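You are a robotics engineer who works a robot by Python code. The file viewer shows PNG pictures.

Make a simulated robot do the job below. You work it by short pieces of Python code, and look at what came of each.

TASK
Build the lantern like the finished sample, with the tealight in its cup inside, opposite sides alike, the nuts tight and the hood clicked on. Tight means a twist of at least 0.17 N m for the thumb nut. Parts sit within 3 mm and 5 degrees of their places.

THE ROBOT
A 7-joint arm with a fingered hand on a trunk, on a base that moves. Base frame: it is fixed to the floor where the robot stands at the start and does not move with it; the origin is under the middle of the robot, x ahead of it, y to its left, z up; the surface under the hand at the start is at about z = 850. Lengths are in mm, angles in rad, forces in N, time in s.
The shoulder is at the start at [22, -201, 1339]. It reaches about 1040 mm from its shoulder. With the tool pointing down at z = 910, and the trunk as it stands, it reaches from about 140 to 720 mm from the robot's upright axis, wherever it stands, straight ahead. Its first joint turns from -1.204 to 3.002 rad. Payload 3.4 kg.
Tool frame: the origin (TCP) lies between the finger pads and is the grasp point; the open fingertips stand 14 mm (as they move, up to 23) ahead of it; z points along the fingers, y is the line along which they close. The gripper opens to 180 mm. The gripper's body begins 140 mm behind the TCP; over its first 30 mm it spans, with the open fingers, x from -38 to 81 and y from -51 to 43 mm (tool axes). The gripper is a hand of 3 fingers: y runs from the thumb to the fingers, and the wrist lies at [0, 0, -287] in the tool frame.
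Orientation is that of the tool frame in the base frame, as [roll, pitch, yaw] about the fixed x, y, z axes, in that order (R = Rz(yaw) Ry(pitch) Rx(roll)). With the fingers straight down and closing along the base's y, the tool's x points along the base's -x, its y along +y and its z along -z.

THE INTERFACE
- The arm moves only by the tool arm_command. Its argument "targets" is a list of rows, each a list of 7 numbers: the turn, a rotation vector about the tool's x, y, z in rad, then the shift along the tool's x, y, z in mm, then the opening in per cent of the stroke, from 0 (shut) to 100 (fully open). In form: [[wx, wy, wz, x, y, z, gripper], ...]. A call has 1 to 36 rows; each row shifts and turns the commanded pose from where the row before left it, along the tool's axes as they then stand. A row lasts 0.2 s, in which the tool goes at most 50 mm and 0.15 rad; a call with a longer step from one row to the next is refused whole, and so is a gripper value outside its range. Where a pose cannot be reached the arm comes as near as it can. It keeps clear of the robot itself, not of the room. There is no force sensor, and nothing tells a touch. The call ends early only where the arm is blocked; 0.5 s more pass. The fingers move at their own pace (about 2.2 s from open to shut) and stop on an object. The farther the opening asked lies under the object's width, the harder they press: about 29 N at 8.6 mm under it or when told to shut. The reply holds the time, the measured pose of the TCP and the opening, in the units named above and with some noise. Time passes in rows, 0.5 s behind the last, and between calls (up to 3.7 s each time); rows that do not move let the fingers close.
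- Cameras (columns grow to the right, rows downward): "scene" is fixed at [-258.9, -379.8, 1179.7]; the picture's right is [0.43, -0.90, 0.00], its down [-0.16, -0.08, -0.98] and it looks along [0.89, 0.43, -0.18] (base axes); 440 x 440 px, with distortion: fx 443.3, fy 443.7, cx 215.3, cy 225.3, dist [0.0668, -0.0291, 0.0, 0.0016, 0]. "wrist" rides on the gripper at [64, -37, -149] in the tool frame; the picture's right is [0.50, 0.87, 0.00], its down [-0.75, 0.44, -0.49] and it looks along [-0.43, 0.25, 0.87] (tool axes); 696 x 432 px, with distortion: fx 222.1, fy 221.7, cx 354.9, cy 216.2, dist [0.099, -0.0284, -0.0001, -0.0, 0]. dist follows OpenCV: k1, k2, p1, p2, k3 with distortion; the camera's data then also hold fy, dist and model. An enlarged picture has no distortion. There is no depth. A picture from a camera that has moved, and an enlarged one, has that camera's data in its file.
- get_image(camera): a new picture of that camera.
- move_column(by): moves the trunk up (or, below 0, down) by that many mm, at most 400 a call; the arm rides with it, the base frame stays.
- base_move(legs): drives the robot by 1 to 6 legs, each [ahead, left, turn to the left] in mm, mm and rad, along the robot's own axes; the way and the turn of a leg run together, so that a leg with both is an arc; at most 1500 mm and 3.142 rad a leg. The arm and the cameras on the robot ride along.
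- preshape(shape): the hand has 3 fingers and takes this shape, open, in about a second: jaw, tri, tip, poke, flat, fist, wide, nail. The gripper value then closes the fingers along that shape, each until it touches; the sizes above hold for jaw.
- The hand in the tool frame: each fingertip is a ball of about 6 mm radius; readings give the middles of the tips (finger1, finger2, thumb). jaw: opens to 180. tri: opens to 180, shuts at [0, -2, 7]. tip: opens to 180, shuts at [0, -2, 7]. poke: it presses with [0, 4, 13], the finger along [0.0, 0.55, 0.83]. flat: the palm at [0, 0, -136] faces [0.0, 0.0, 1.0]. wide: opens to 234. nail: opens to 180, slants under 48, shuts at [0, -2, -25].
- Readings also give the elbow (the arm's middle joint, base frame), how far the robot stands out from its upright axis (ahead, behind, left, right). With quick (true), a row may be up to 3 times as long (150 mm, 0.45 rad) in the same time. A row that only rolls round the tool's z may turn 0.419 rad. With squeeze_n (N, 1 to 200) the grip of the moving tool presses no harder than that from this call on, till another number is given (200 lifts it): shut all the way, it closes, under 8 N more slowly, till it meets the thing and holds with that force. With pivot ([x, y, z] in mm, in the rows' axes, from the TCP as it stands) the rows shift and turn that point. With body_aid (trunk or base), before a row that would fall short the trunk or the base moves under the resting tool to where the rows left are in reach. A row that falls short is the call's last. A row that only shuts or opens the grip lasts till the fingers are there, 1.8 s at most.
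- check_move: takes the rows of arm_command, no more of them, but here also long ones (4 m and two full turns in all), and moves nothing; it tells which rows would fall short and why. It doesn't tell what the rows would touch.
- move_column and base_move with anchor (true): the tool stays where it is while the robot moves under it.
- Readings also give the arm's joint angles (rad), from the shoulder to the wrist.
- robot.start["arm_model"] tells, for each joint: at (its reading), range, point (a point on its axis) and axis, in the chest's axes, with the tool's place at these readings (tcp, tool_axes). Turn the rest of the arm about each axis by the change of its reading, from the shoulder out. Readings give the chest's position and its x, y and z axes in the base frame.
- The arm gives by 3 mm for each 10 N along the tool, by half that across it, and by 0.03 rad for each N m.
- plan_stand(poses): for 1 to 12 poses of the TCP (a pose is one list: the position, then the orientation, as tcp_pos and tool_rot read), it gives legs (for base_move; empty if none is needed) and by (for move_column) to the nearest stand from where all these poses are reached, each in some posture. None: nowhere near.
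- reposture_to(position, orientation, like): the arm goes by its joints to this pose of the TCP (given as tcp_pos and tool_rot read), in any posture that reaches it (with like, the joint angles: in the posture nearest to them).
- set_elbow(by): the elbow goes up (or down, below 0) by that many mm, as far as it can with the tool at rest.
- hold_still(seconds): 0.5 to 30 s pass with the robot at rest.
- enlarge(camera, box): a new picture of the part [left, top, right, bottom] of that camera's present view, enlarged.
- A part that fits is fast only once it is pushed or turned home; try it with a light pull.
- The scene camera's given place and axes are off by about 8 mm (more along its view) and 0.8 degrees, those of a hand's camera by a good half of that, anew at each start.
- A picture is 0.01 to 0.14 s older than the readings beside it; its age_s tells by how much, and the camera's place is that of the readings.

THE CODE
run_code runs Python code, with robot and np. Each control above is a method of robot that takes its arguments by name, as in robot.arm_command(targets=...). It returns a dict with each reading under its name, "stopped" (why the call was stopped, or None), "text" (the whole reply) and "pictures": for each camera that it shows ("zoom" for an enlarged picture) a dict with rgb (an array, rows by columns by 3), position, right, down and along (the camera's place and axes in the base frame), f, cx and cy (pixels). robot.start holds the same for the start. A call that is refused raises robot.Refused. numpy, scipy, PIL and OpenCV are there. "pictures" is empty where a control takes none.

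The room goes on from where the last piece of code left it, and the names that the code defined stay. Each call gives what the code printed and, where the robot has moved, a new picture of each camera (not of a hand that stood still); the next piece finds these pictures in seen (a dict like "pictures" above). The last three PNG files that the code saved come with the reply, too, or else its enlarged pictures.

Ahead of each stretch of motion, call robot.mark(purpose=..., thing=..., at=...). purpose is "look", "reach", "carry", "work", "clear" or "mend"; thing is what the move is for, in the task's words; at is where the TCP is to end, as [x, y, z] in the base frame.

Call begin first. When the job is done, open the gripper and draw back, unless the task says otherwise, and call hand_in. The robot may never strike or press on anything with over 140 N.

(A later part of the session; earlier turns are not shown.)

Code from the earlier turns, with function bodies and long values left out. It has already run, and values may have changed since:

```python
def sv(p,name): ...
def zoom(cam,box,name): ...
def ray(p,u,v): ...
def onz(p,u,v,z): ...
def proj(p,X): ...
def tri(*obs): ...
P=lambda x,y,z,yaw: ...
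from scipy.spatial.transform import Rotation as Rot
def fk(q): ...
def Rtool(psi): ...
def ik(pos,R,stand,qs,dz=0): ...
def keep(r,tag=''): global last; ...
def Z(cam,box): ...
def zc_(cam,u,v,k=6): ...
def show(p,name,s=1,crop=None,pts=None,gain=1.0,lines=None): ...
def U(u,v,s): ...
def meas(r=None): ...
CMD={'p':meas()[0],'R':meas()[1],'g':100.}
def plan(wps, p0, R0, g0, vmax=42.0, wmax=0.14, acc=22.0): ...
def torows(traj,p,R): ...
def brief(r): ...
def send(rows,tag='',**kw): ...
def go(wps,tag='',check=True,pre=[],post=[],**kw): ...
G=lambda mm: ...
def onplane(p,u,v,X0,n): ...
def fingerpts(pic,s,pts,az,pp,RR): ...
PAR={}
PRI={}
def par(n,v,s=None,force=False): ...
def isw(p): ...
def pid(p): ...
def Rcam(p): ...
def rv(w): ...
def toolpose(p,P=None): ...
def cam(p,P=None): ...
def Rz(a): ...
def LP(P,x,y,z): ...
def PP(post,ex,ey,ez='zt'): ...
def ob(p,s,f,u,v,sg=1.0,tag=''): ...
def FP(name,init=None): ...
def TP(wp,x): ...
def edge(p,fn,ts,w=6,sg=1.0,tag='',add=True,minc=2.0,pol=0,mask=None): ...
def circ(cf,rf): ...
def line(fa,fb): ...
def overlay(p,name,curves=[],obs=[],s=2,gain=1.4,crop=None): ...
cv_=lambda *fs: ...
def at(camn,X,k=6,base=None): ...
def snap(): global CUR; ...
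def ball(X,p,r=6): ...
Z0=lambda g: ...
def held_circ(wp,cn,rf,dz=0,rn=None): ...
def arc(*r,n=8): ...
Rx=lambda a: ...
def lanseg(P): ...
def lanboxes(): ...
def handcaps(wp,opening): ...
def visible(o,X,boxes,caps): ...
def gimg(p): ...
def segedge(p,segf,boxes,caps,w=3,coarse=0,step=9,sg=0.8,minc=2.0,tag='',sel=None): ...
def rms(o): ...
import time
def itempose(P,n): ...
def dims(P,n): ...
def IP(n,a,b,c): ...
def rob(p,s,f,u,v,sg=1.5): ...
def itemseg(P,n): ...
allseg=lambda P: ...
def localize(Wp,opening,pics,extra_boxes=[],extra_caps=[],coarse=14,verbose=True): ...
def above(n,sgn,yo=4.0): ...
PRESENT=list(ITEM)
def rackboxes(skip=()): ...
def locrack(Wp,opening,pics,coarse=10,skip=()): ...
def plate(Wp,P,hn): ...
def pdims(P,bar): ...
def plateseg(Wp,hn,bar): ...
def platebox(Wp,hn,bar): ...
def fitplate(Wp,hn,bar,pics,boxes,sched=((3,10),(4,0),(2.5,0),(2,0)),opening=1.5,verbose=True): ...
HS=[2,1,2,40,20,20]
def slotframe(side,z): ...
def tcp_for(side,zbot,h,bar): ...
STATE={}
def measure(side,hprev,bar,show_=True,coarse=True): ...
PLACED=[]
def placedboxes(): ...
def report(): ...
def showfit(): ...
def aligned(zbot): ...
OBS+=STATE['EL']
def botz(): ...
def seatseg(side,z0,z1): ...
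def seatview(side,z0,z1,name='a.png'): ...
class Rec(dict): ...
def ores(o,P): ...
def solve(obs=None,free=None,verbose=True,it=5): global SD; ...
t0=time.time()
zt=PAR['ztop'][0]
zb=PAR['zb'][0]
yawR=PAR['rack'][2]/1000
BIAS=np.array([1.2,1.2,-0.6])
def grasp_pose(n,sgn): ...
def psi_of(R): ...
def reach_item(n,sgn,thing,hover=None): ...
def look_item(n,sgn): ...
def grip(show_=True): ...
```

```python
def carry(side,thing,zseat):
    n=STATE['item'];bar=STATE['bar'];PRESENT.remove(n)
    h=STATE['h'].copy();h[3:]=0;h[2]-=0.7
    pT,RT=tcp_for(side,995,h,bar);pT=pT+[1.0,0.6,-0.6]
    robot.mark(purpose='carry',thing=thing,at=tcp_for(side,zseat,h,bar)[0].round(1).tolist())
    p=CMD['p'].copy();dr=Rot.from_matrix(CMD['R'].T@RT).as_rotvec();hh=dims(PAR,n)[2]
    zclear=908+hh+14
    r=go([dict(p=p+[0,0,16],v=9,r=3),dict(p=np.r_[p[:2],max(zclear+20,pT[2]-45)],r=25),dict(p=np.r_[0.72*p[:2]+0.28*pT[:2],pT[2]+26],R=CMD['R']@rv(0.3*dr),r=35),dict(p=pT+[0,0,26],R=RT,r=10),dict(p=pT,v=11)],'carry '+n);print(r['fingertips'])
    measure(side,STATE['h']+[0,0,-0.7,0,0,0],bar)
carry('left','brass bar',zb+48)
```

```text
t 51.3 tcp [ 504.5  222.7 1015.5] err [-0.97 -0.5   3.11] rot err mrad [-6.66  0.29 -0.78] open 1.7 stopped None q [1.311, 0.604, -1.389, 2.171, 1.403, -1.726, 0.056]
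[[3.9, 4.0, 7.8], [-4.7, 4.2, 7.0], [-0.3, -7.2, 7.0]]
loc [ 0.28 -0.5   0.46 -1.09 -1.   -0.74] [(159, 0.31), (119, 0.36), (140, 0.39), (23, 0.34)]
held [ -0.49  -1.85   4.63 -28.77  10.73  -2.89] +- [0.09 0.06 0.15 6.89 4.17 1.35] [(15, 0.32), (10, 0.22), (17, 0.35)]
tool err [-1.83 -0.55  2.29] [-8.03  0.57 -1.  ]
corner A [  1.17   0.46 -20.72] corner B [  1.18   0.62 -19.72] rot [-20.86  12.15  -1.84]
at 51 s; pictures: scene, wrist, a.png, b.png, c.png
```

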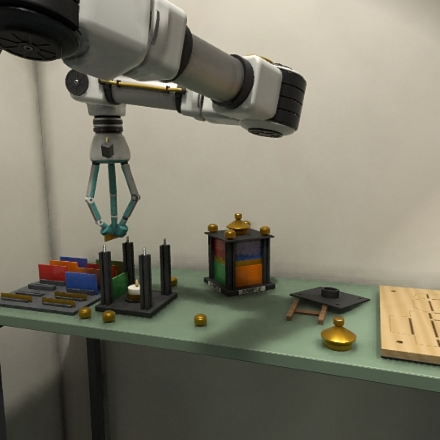

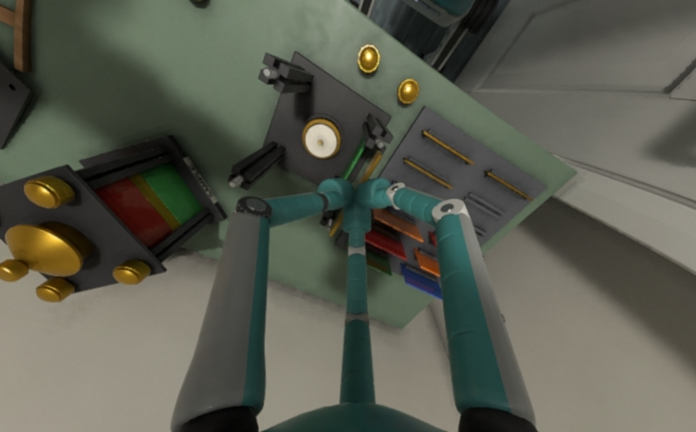

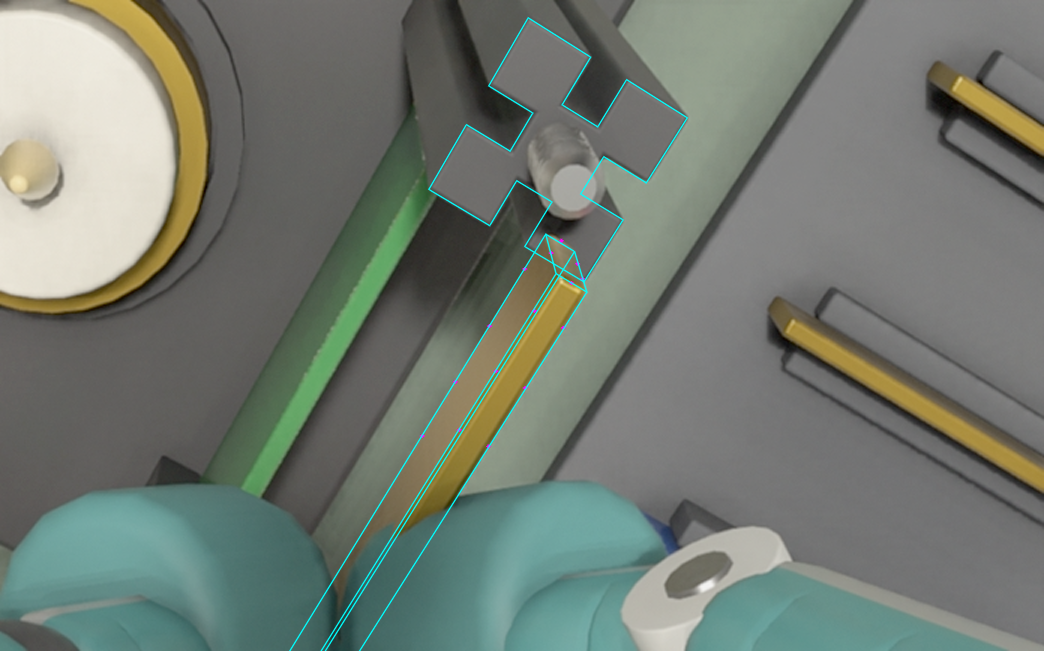

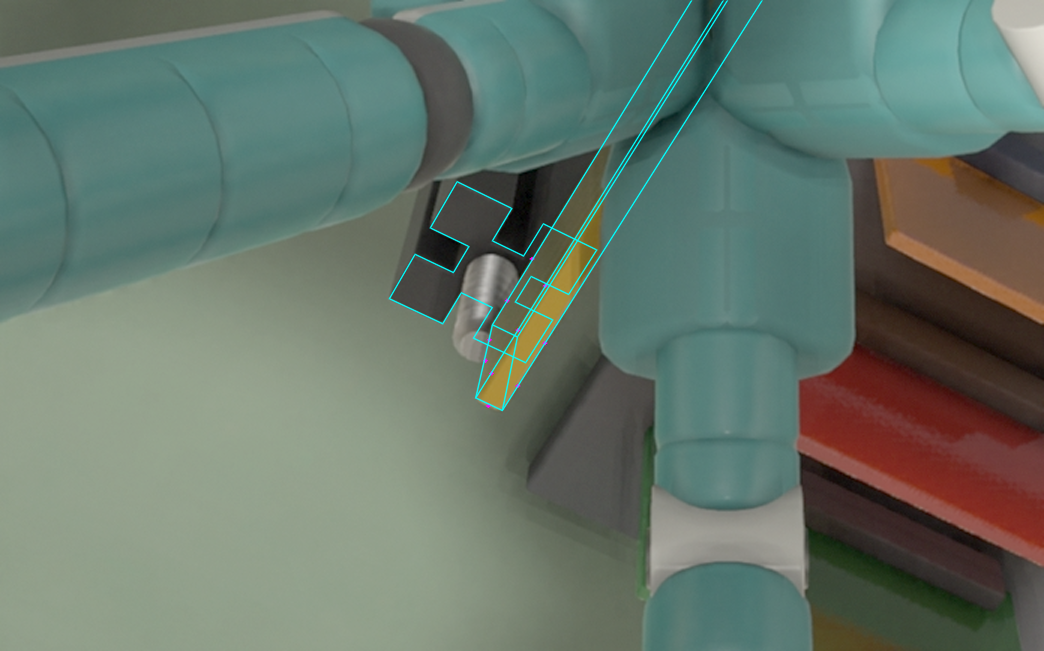

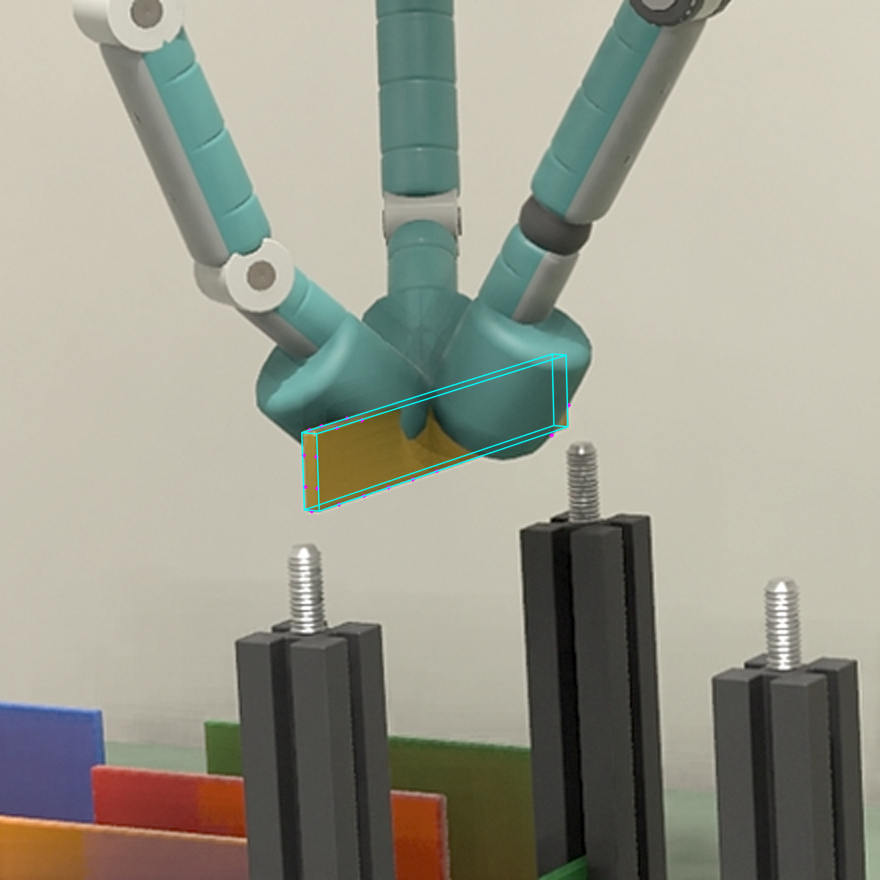

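```python
def aligned(zbot,rx=1.0,rot=True):
    Wp,hn,bar,side=[STATE[k] for k in('W','hn','bar','side')]
    o,R=plate(Wp,PAR,hn);w,t,h=pdims(PAR,bar);c,Rs=slotframe(side,zbot);pt,Rt=toolpose(Wp)
    e=Rot.from_matrix(Rs.T@R).as_rotvec()*[0 if bar else rx,1,1]*(1 if rot else 0)
    D=rv(-Rs@e);b=o+R@[0,0,h];pn=c+D@(pt-b)
    return CMD['p']+pn-pt,D@CMD['R']
def mouth(anticip=np.zeros(3),show_=False):
    p1,R1=aligned(zt+14);p2_,_=aligned(zt+2.2)
    go([dict(p=p1+anticip,R=R1,v=7,r=2),dict(p=p2_+anticip,v=7)],'mouth')
    measure(STATE['side'],PAR[STATE['hn']],STATE['bar'],coarse=False,show_=show_)
    if not show_: show(STATE['pics'][0],'a.png',1.2,gain=1.6)
mouth(np.array([-0.7,0.2,0.3]))
```

```text
t 52.4 tcp [504.8 221.2 995.6] err [-0.98 -1.77  0.94] rot err mrad [-0.3  -2.89  0.05] open 1.7 stopped None q [1.279, 0.616, -1.412, 2.178, 1.347, -1.698, 0.049]
loc [ 0.35 -0.39  0.64 -1.71  0.51  0.59] [(179, 0.33), (132, 0.34), (132, 0.39), (27, 0.31)]
held [ -0.42  -1.89   4.47 -26.12   8.99  -1.37] +- [0.1  0.06 0.14 7.17 3.97 1.42] [(12, 0.23), (11, 0.48), (13, 0.32)]
tool err [-1.52 -1.73  1.57] [-1.59  0.83  0.94]
corner A [ 0.53 -0.92 -1.84] corner B [ 0.53 -0.87 -2.02] rot [-24.62  -2.18  -0.63]
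at 52 s; pictures: scene, wrist, a.png
```

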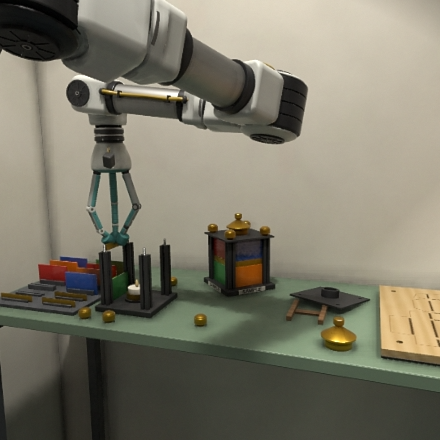

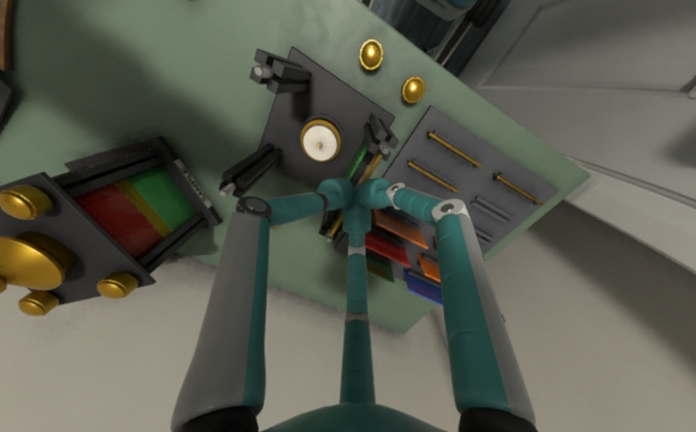

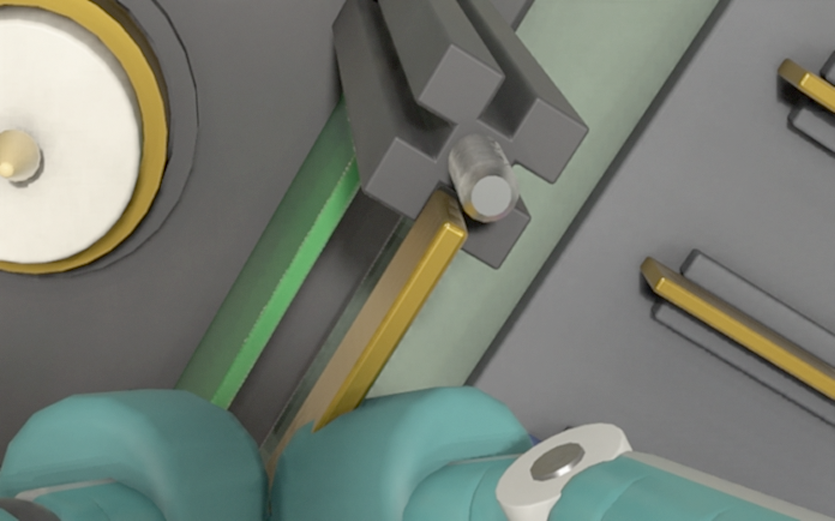

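```python
def enter(depth=4.0,show_=False):
    h0=PAR[STATE['hn']].copy()
    p1,_=aligned(zt+1.3,rot=False);p2_,_=aligned(zt-depth,rot=False)
    rows=torows([(p1,CMD['R'],0),(p1+[0,0,-0.7],CMD['R'],0),(0.5*(p1+p2_),CMD['R'],0),(p2_,CMD['R'],0)],CMD['p'],CMD['R'])
    send(rows,'enter')
    measure(STATE['side'],h0,STATE['bar'],coarse=True,show_=show_);print('shift in hand',PAR[STATE['hn']]-h0)
    if not show_: show(STATE['pics'][0],'a.png',1.2,gain=1.6);show(STATE['pics'][2],'b.png',1.5,gain=1.4)
enter()
```

```text
t 53.5 tcp [505.2 222.  990.1] err [-1.01 -1.92  1.37] rot err mrad [-0.3  -2.89  0.05] open 1.7 stopped None q [1.272, 0.611, -1.419, 2.171, 1.335, -1.693, 0.047]
loc [-0.12  0.68  0.73 -2.02 -0.96  0.18] [(173, 0.35), (139, 0.34), (129, 0.48), (33, 0.35)]
held [-0.48 -2.06  4.21  0.94 14.47 -2.1 ] +- [0.13 0.07 0.15 7.27 4.3  1.58] [(10, 0.43), (11, 0.36), (8, 0.18)]
tool err [-1.85 -0.94  1.78] [-1.51  1.46  0.87]
corner A [0.27 0.26 3.37] corner B [0.27 0.35 3.69] rot [ 2.29  3.92 -1.13]
shift in hand [-0.06 -0.16 -0.26 27.06  5.48 -0.73]
at 53 s; pictures: scene, wrist, a.png, b.png
```

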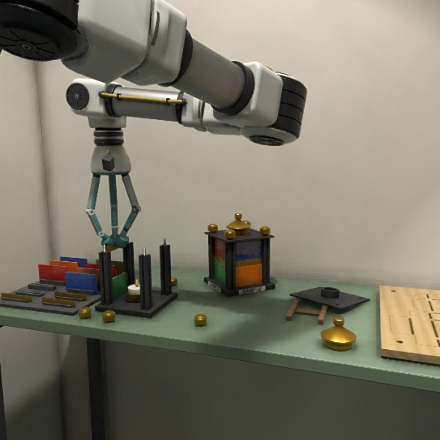

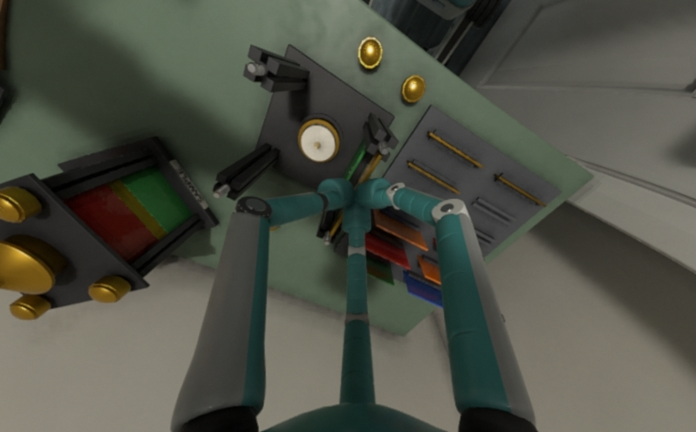

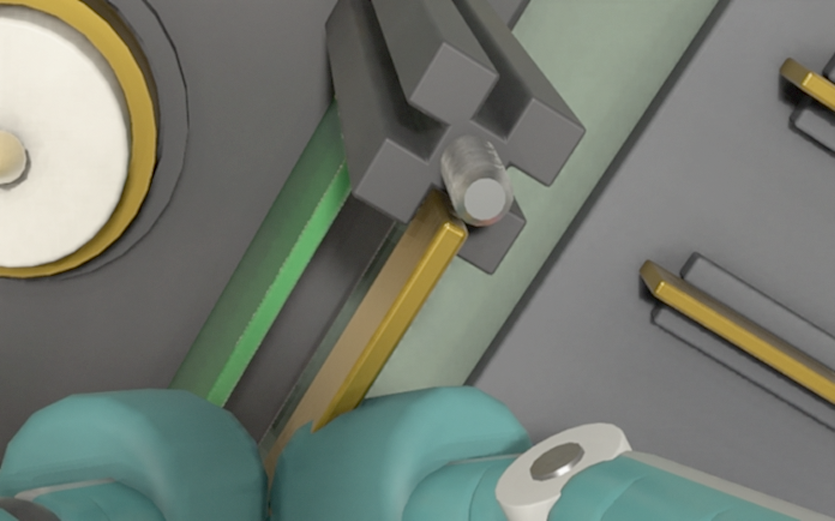

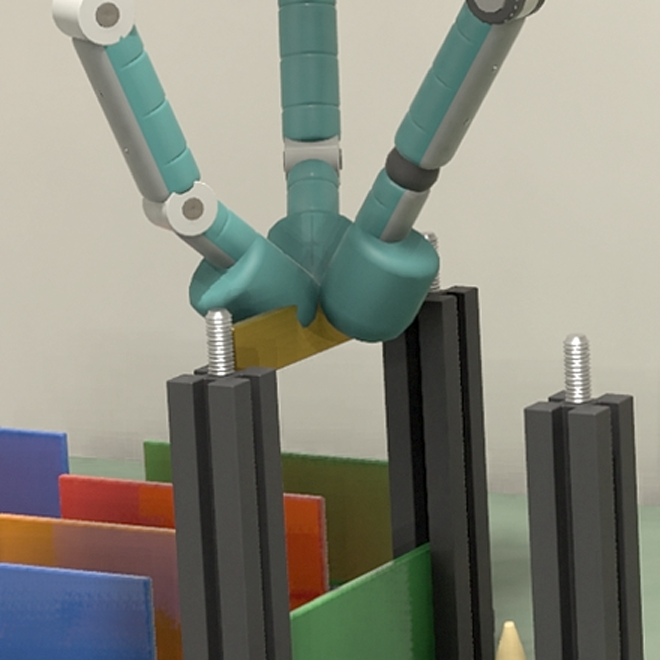

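```python
def seat_(z0,hgt,thing,margin=1.0):
    side=STATE['side'];p=CMD['p'].copy();dz=z0+margin-botz()
    c,_=aligned(botz(),rot=False);lat=(c-p)*[1,1,0]
    go([dict(p=p+lat+[0,0,dz+9],v=18),dict(p=p+lat+[0,0,dz],v=6)],'down')
    robot.mark(purpose='clear',thing=thing,at=CMD['p'].round(1).tolist())
    send([Z0(G(22))],'release');PLACED.append((side,z0,z0+hgt))
    seatview(side,z0,z0+hgt)
    w=at('wrist',slotframe(side,z0+hgt)[0],3);overlay(w,'b.png',seatseg(side,z0,z0+hgt),s=1.2,gain=1.6)
seat_(zb+48,14,'brass bar',1.2)
```

```text
t 54.9 tcp [506.8 222.9 933. ] err [ 0.29 -0.75  2.64] rot err mrad [-0.3  -2.89  0.05] open 2.0 stopped None q [1.197, 0.607, -1.501, 2.126, 1.215, -1.611, 0.019]
t 55.9 tcp [506.9 223.  933. ] err [ 0.39 -0.65  2.64] rot err mrad [-0.3  -2.89  0.05] open 21.8 stopped None q [1.197, 0.607, -1.501, 2.126, 1.213, -1.611, 0.019]
at 56 s; pictures: scene, wrist, a.png, b.png
```

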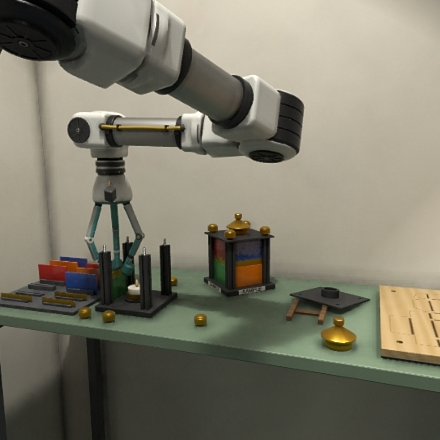

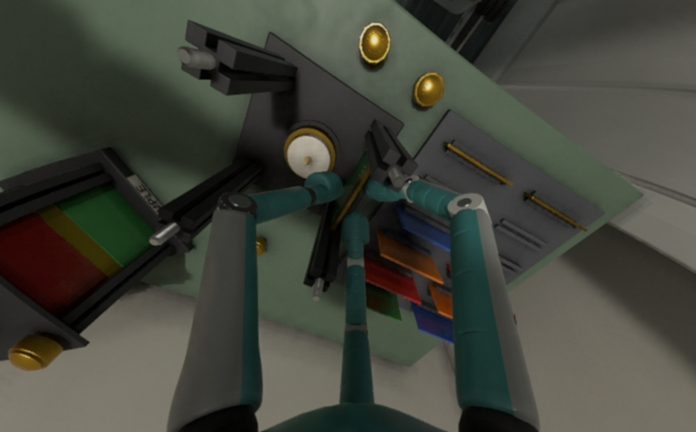

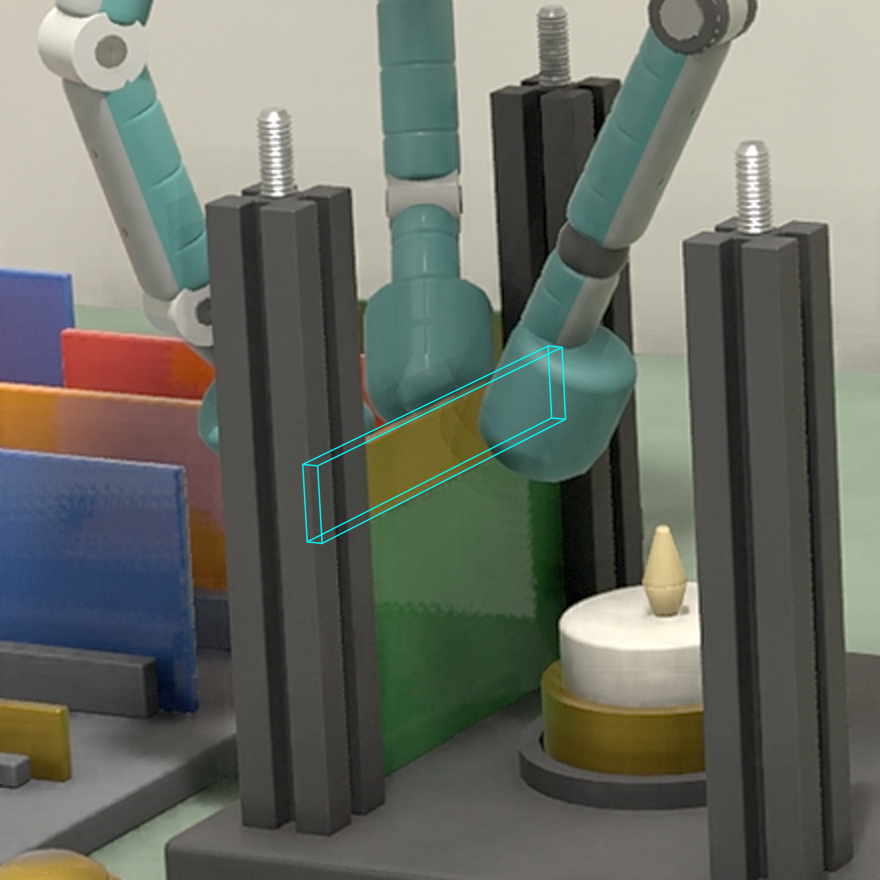

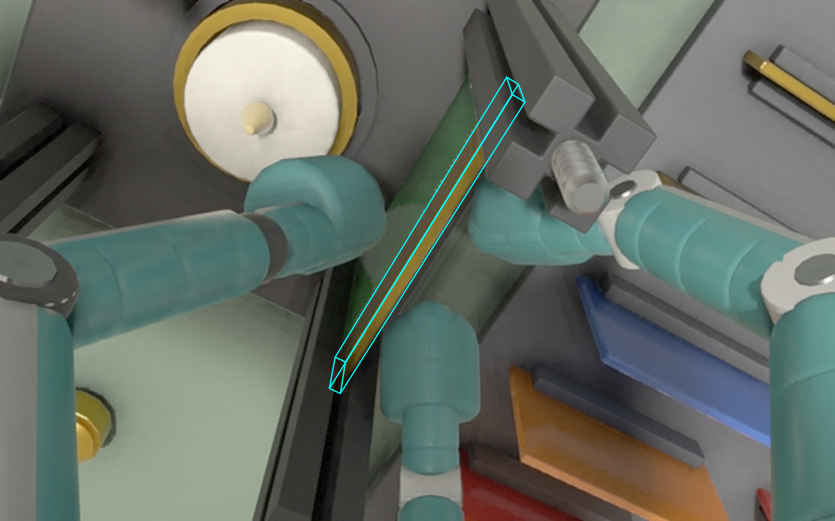

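```python
reach_item('redL',+1,'red pane')
```

```text
t 60.3 tcp [527.6 436.4 905.5] err [-2.01 -1.95  1.2 ] rot err mrad [-5.03  0.06 -6.69] open 23.3 stopped None q [1.302, 0.045, -1.625, 1.508, 1.299, -1.494, -1.567]
loc [-0.5  -0.46  0.8   0.5   0.46  0.91] [(106, 0.3), (126, 0.49), (90, 0.34), (23, 0.48)]
tool err [-2.61 -2.6   0.77] [-7.03  0.51 -3.83] to go (tool) [-1.27 -2.85  3.16]
at 60 s; pictures: scene, wrist, a.png, b.png
```

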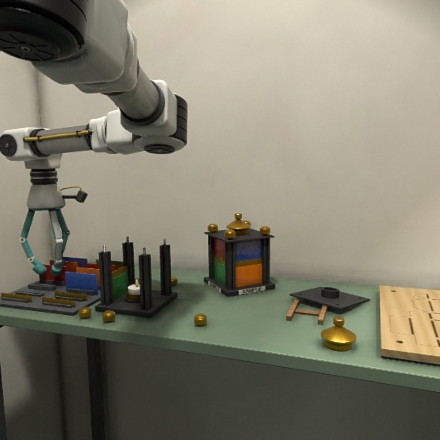

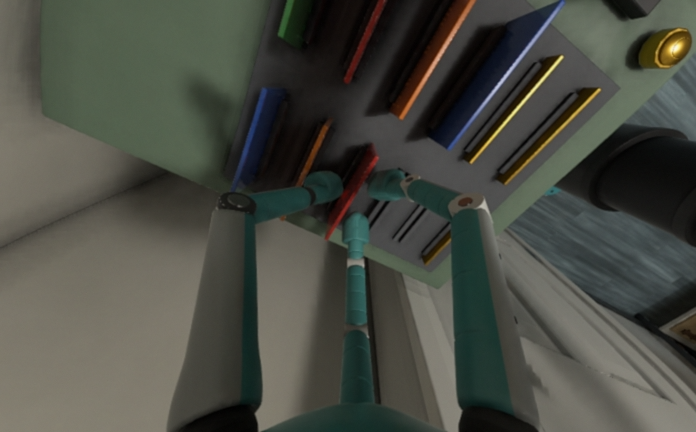

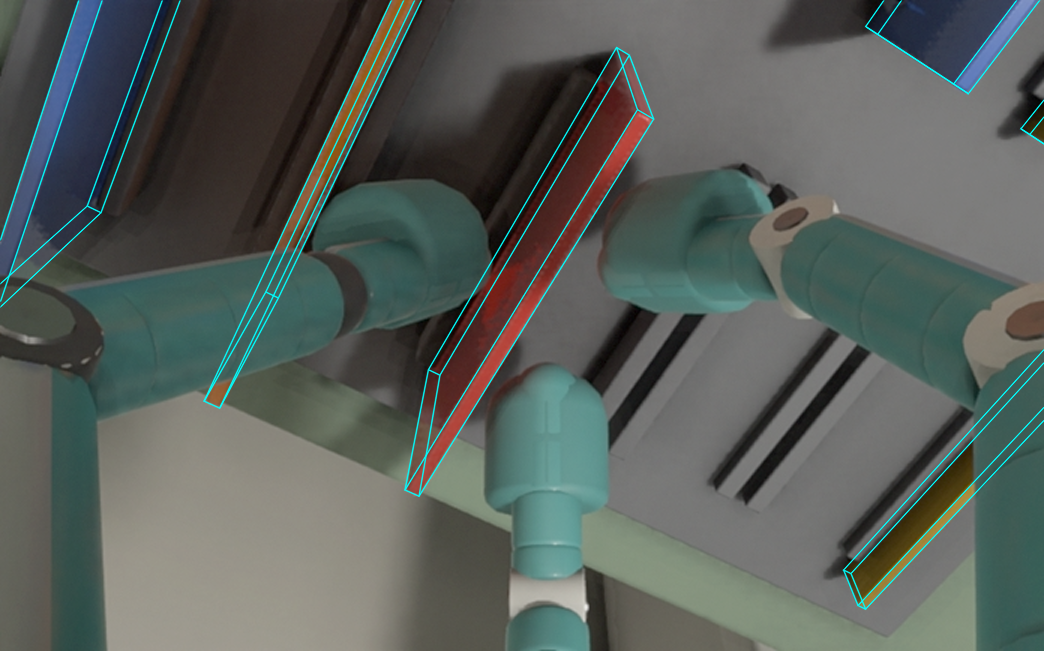

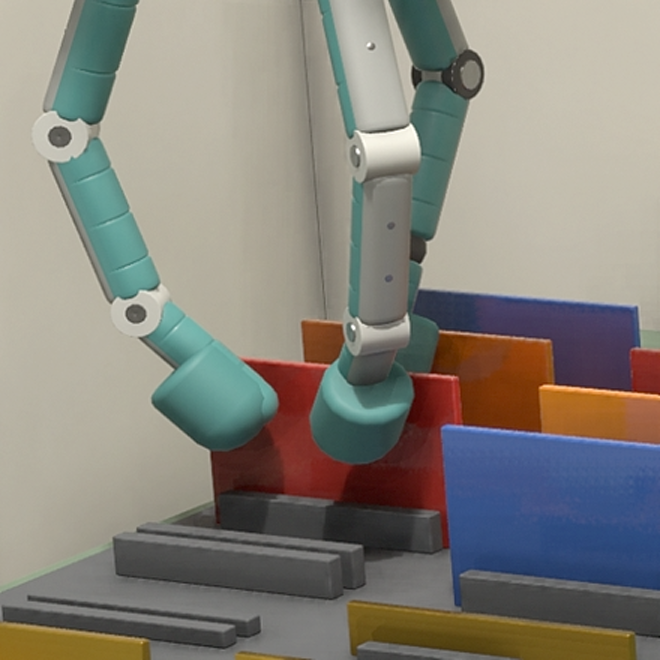

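```python
grip(False)
assert 0.5<last['opening']<4 and abs(STATE['h'][2]+5)<3
carry('left','red pane',zb+62)
```

```text
t 62.3 tcp [533.2 438.1 903.2] err [ 0.89 -1.79  2.07] rot err mrad [-4.81 -2.11 -6.69] open 0.2 stopped None q [1.299, 0.038, -1.627, 1.487, 1.297, -1.489, -1.581]
[[5.7, 4.1, 6.6], [-4.6, 3.4, 6.8], [-0.5, -6.7, 6.9]]
loc [-0.05 -0.11  0.62  0.44 -0.66  0.18] [(61, 0.38), (109, 0.56), (69, 0.43), (3, 0.43)]
expected [-0.29 -0.76 -5.32]
held [ -0.64  -1.86  -5.28 -32.71  -0.51  -8.19] +- [0.13 0.07 0.16 4.31 4.32 1.94] [(35, 0.55), (30, 0.22), (17, 0.37)]
Traceback (most recent call last):
  File "code51", line 2, in <module>
    assert 0.5<last['opening']<4 and abs(STATE['h'][2]+5)<3
           ^^^^^^^^^^^^^^^^^^^^^^^^^^^^^^^^^^^^^^^^^^^^^^^^
AssertionError
at 62 s; pictures: scene, wrist, 285_zoom.png, 286_zoom.png, 287_zoom.png
```

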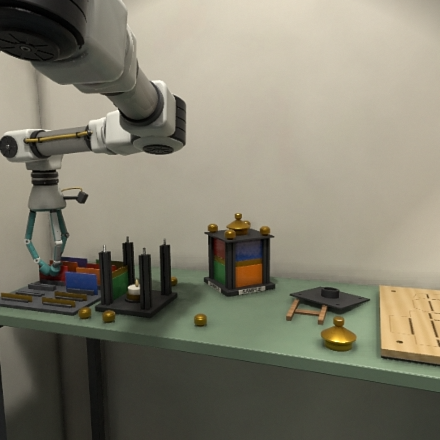

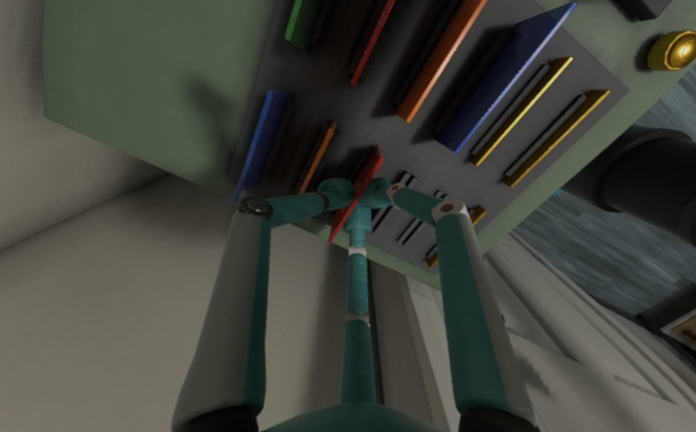

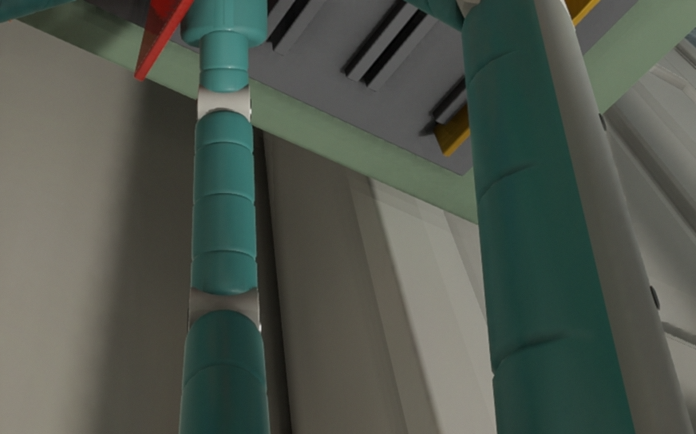

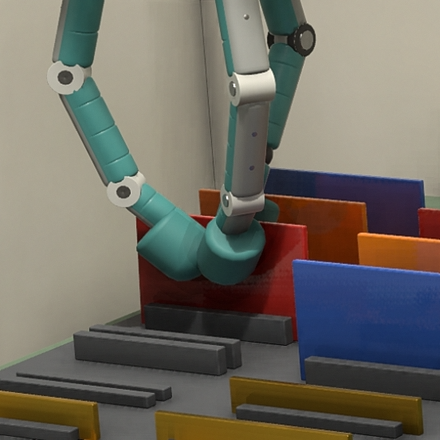

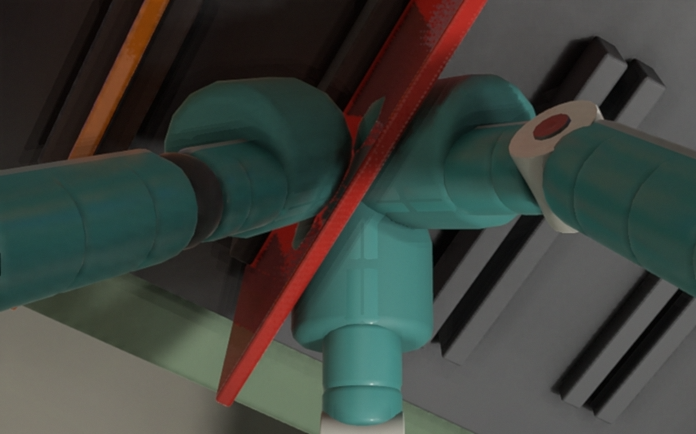

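```python
carry('left','red pane',zb+62)
```

```text
t 66.7 tcp [ 503.7  222.5 1037.2] err [-1.82 -0.56  1.3 ] rot err mrad [-5.67  0.39  2.22] open 0.2 stopped None q [1.367, 0.607, -1.388, 2.173, 1.463, -1.728, 0.059]
[[4.2, 3.4, 6.8], [-4.6, 3.4, 6.8], [-0.5, -6.7, 6.9]]
loc [-0.11  0.68  1.3  -1.69 -0.09 -0.17] [(146, 0.33), (108, 0.31), (139, 0.37), (29, 0.32)]
held [ -0.25  -2.18  -5.89 -49.6   -4.5   -6.83] +- [0.14 0.06 0.12 2.22 3.56 1.35] [(24, 0.49), (28, 0.31), (46, 0.22)]
tool err [-1.28 -0.85  0.78] [-7.25  3.34  2.56]
corner A [  0.65   1.15 -18.79] corner B [  0.66   1.92 -18.83] rot [-42.77  -0.31  -9.31]
at 67 s; pictures: scene, wrist, a.png, b.png, c.png
```

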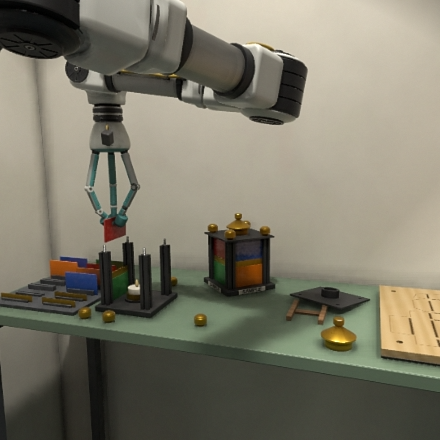

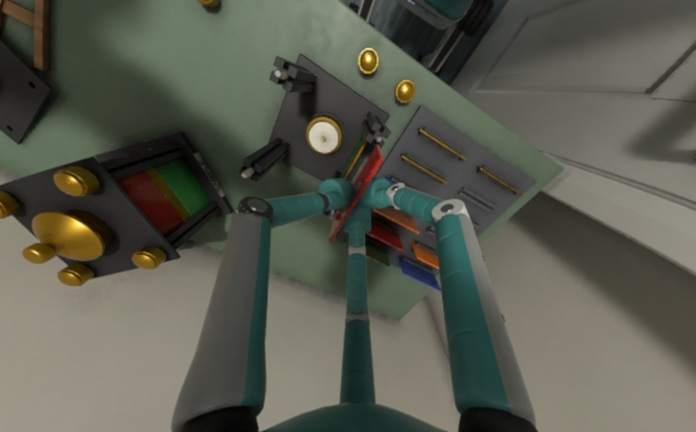

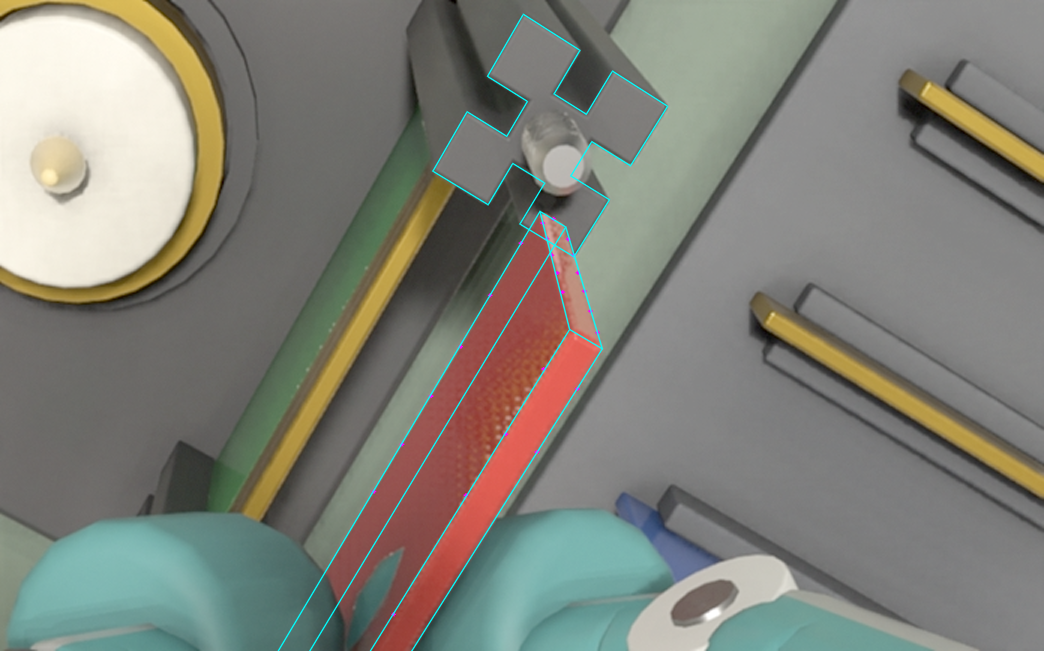

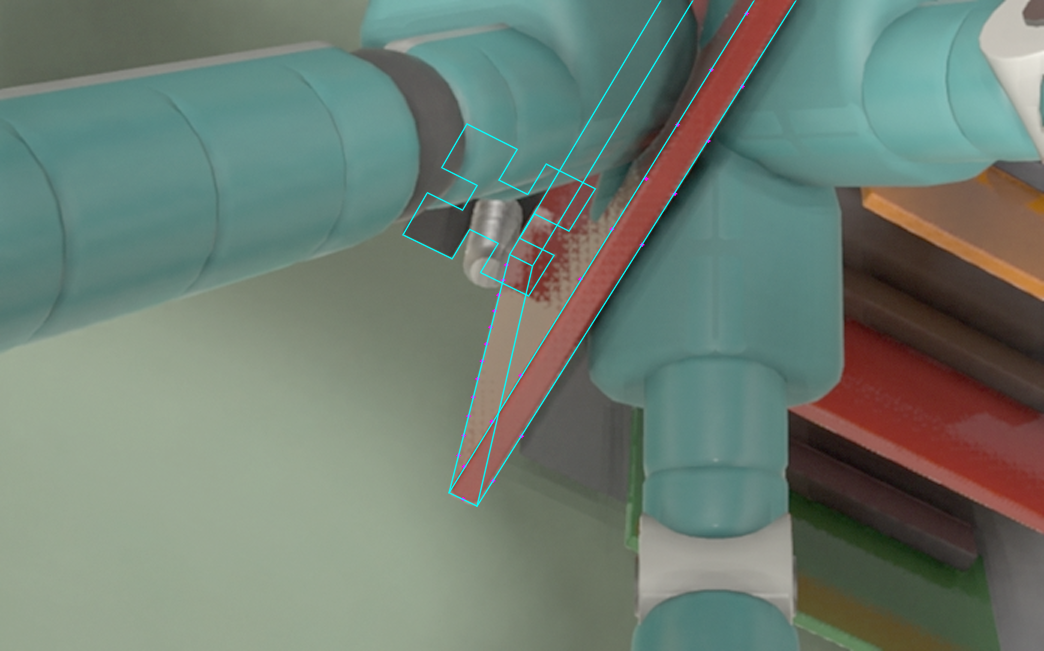

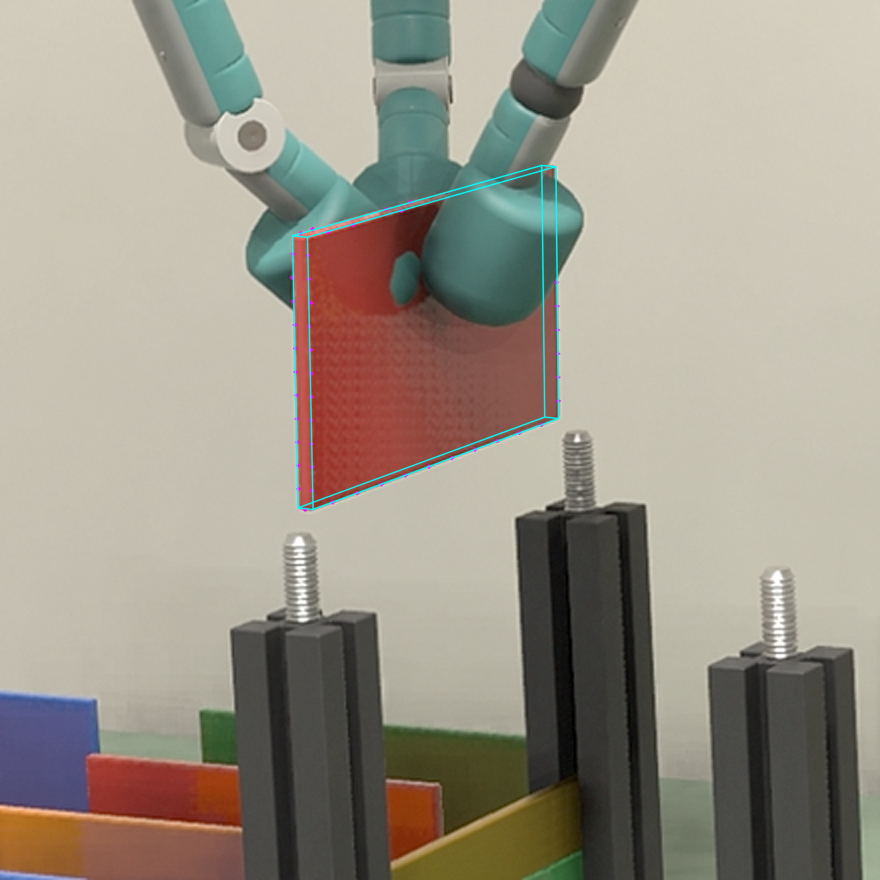

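```python
mouth()
```

```text
t 67.8 tcp [ 506.6  221.8 1022.3] err [ 0.43 -1.58  3.05] rot err mrad [-2.7  -1.38 -1.47] open 0.2 stopped None q [1.354, 0.581, -1.422, 2.152, 1.429, -1.742, 0.079]
loc [ 0.56  0.43  0.99 -0.01 -0.37 -0.17] [(159, 0.34), (101, 0.35), (140, 0.32), (22, 0.27)]
held [ -0.07  -2.22  -6.05 -49.79  -8.71  -6.07] +- [0.1  0.06 0.11 2.25 2.84 1.35] [(25, 0.73), (28, 0.33), (40, 0.25)]
tool err [-0.8  -0.78  1.19] [-3.75  0.71 -1.94]
corner A [-0.63  0.33 -2.46] corner B [-0.63 -0.09 -3.07] rot [-3.32 -7.39  4.99]
at 68 s; pictures: scene, wrist, a.png
```

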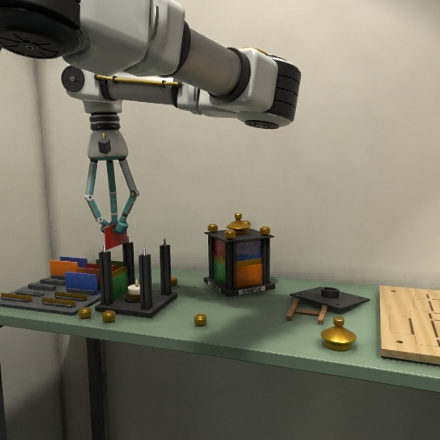

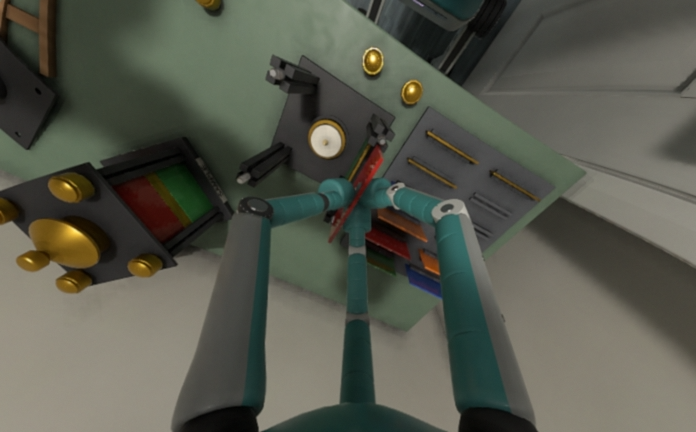

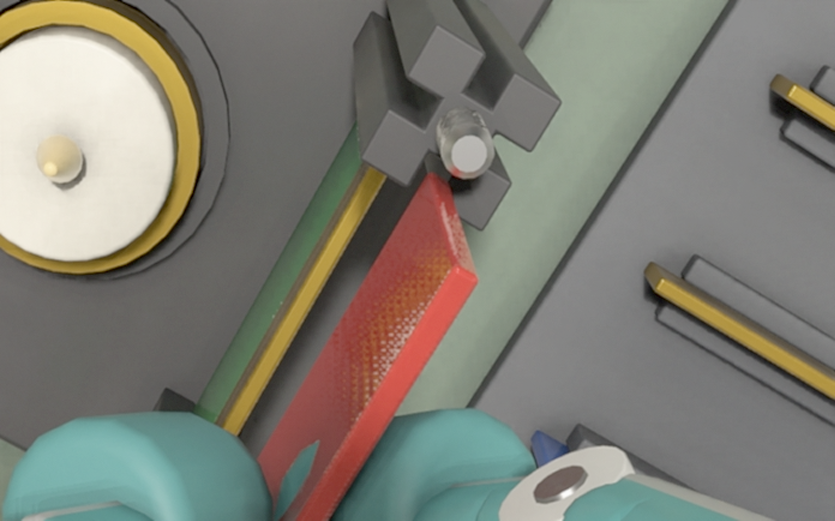

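```python
def inok():
    Wp,hn,bar,side=[STATE[k] for k in('W','hn','bar','side')]
    o,R=plate(Wp,PAR,hn);w,t,h=pdims(PAR,bar);c,Rs=slotframe(side,PAR['ztop'][0])
    A=Rs.T@(o+R@[w/2,0,h]-c);B=Rs.T@(o+R@[-w/2,0,h]-c)
    return min(A[2],B[2])>2.3 and max(abs(A[1]),abs(B[1]))<0.9
enter(4.5)
assert inok()
seat_(zb+62,48,'red pane',0.8)
```

```text
t 69.0 tcp [ 504.4  220.8 1014.1] err [-1.16 -2.39  2.12] rot err mrad [-2.7  -1.38 -1.47] open 0.2 stopped None q [1.34, 0.585, -1.431, 2.155, 1.412, -1.733, 0.079]
loc [-0.35  0.04 -0.14 -0.18 -0.27 -0.25] [(164, 0.28), (104, 0.29), (140, 0.34), (20, 0.22)]
held [  0.1   -2.27  -6.01 -53.47 -14.69 -14.38] +- [0.1  0.06 0.11 3.74 3.4  1.55] [(16, 0.57), (25, 0.51), (33, 0.26)]
tool err [-1.63 -1.73  0.76] [-3.7   0.3  -1.75]
corner A [ 0.81 -0.88  5.52] corner B [ 0.82 -0.58  4.4 ] rot [ -6.97 -13.62  -3.65]
shift in hand [ 0.18 -0.05  0.04 -3.67 -5.99 -8.31]
t 70.5 tcp [505.5 223.3 970.8] err [-0.79 -0.7   2.16] rot err mrad [-2.7  -1.38 -1.47] open 0.2 stopped None q [1.276, 0.579, -1.484, 2.129, 1.316, -1.684, 0.059]
t 71.6 tcp [505.6 223.2 970.8] err [-0.69 -0.8   2.16] rot err mrad [-2.51 -3.38 -1.47] open 20.8 stopped None q [1.276, 0.581, -1.484, 2.129, 1.316, -1.684, 0.061]
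at 72 s; pictures: scene, wrist, a.png, b.png
```

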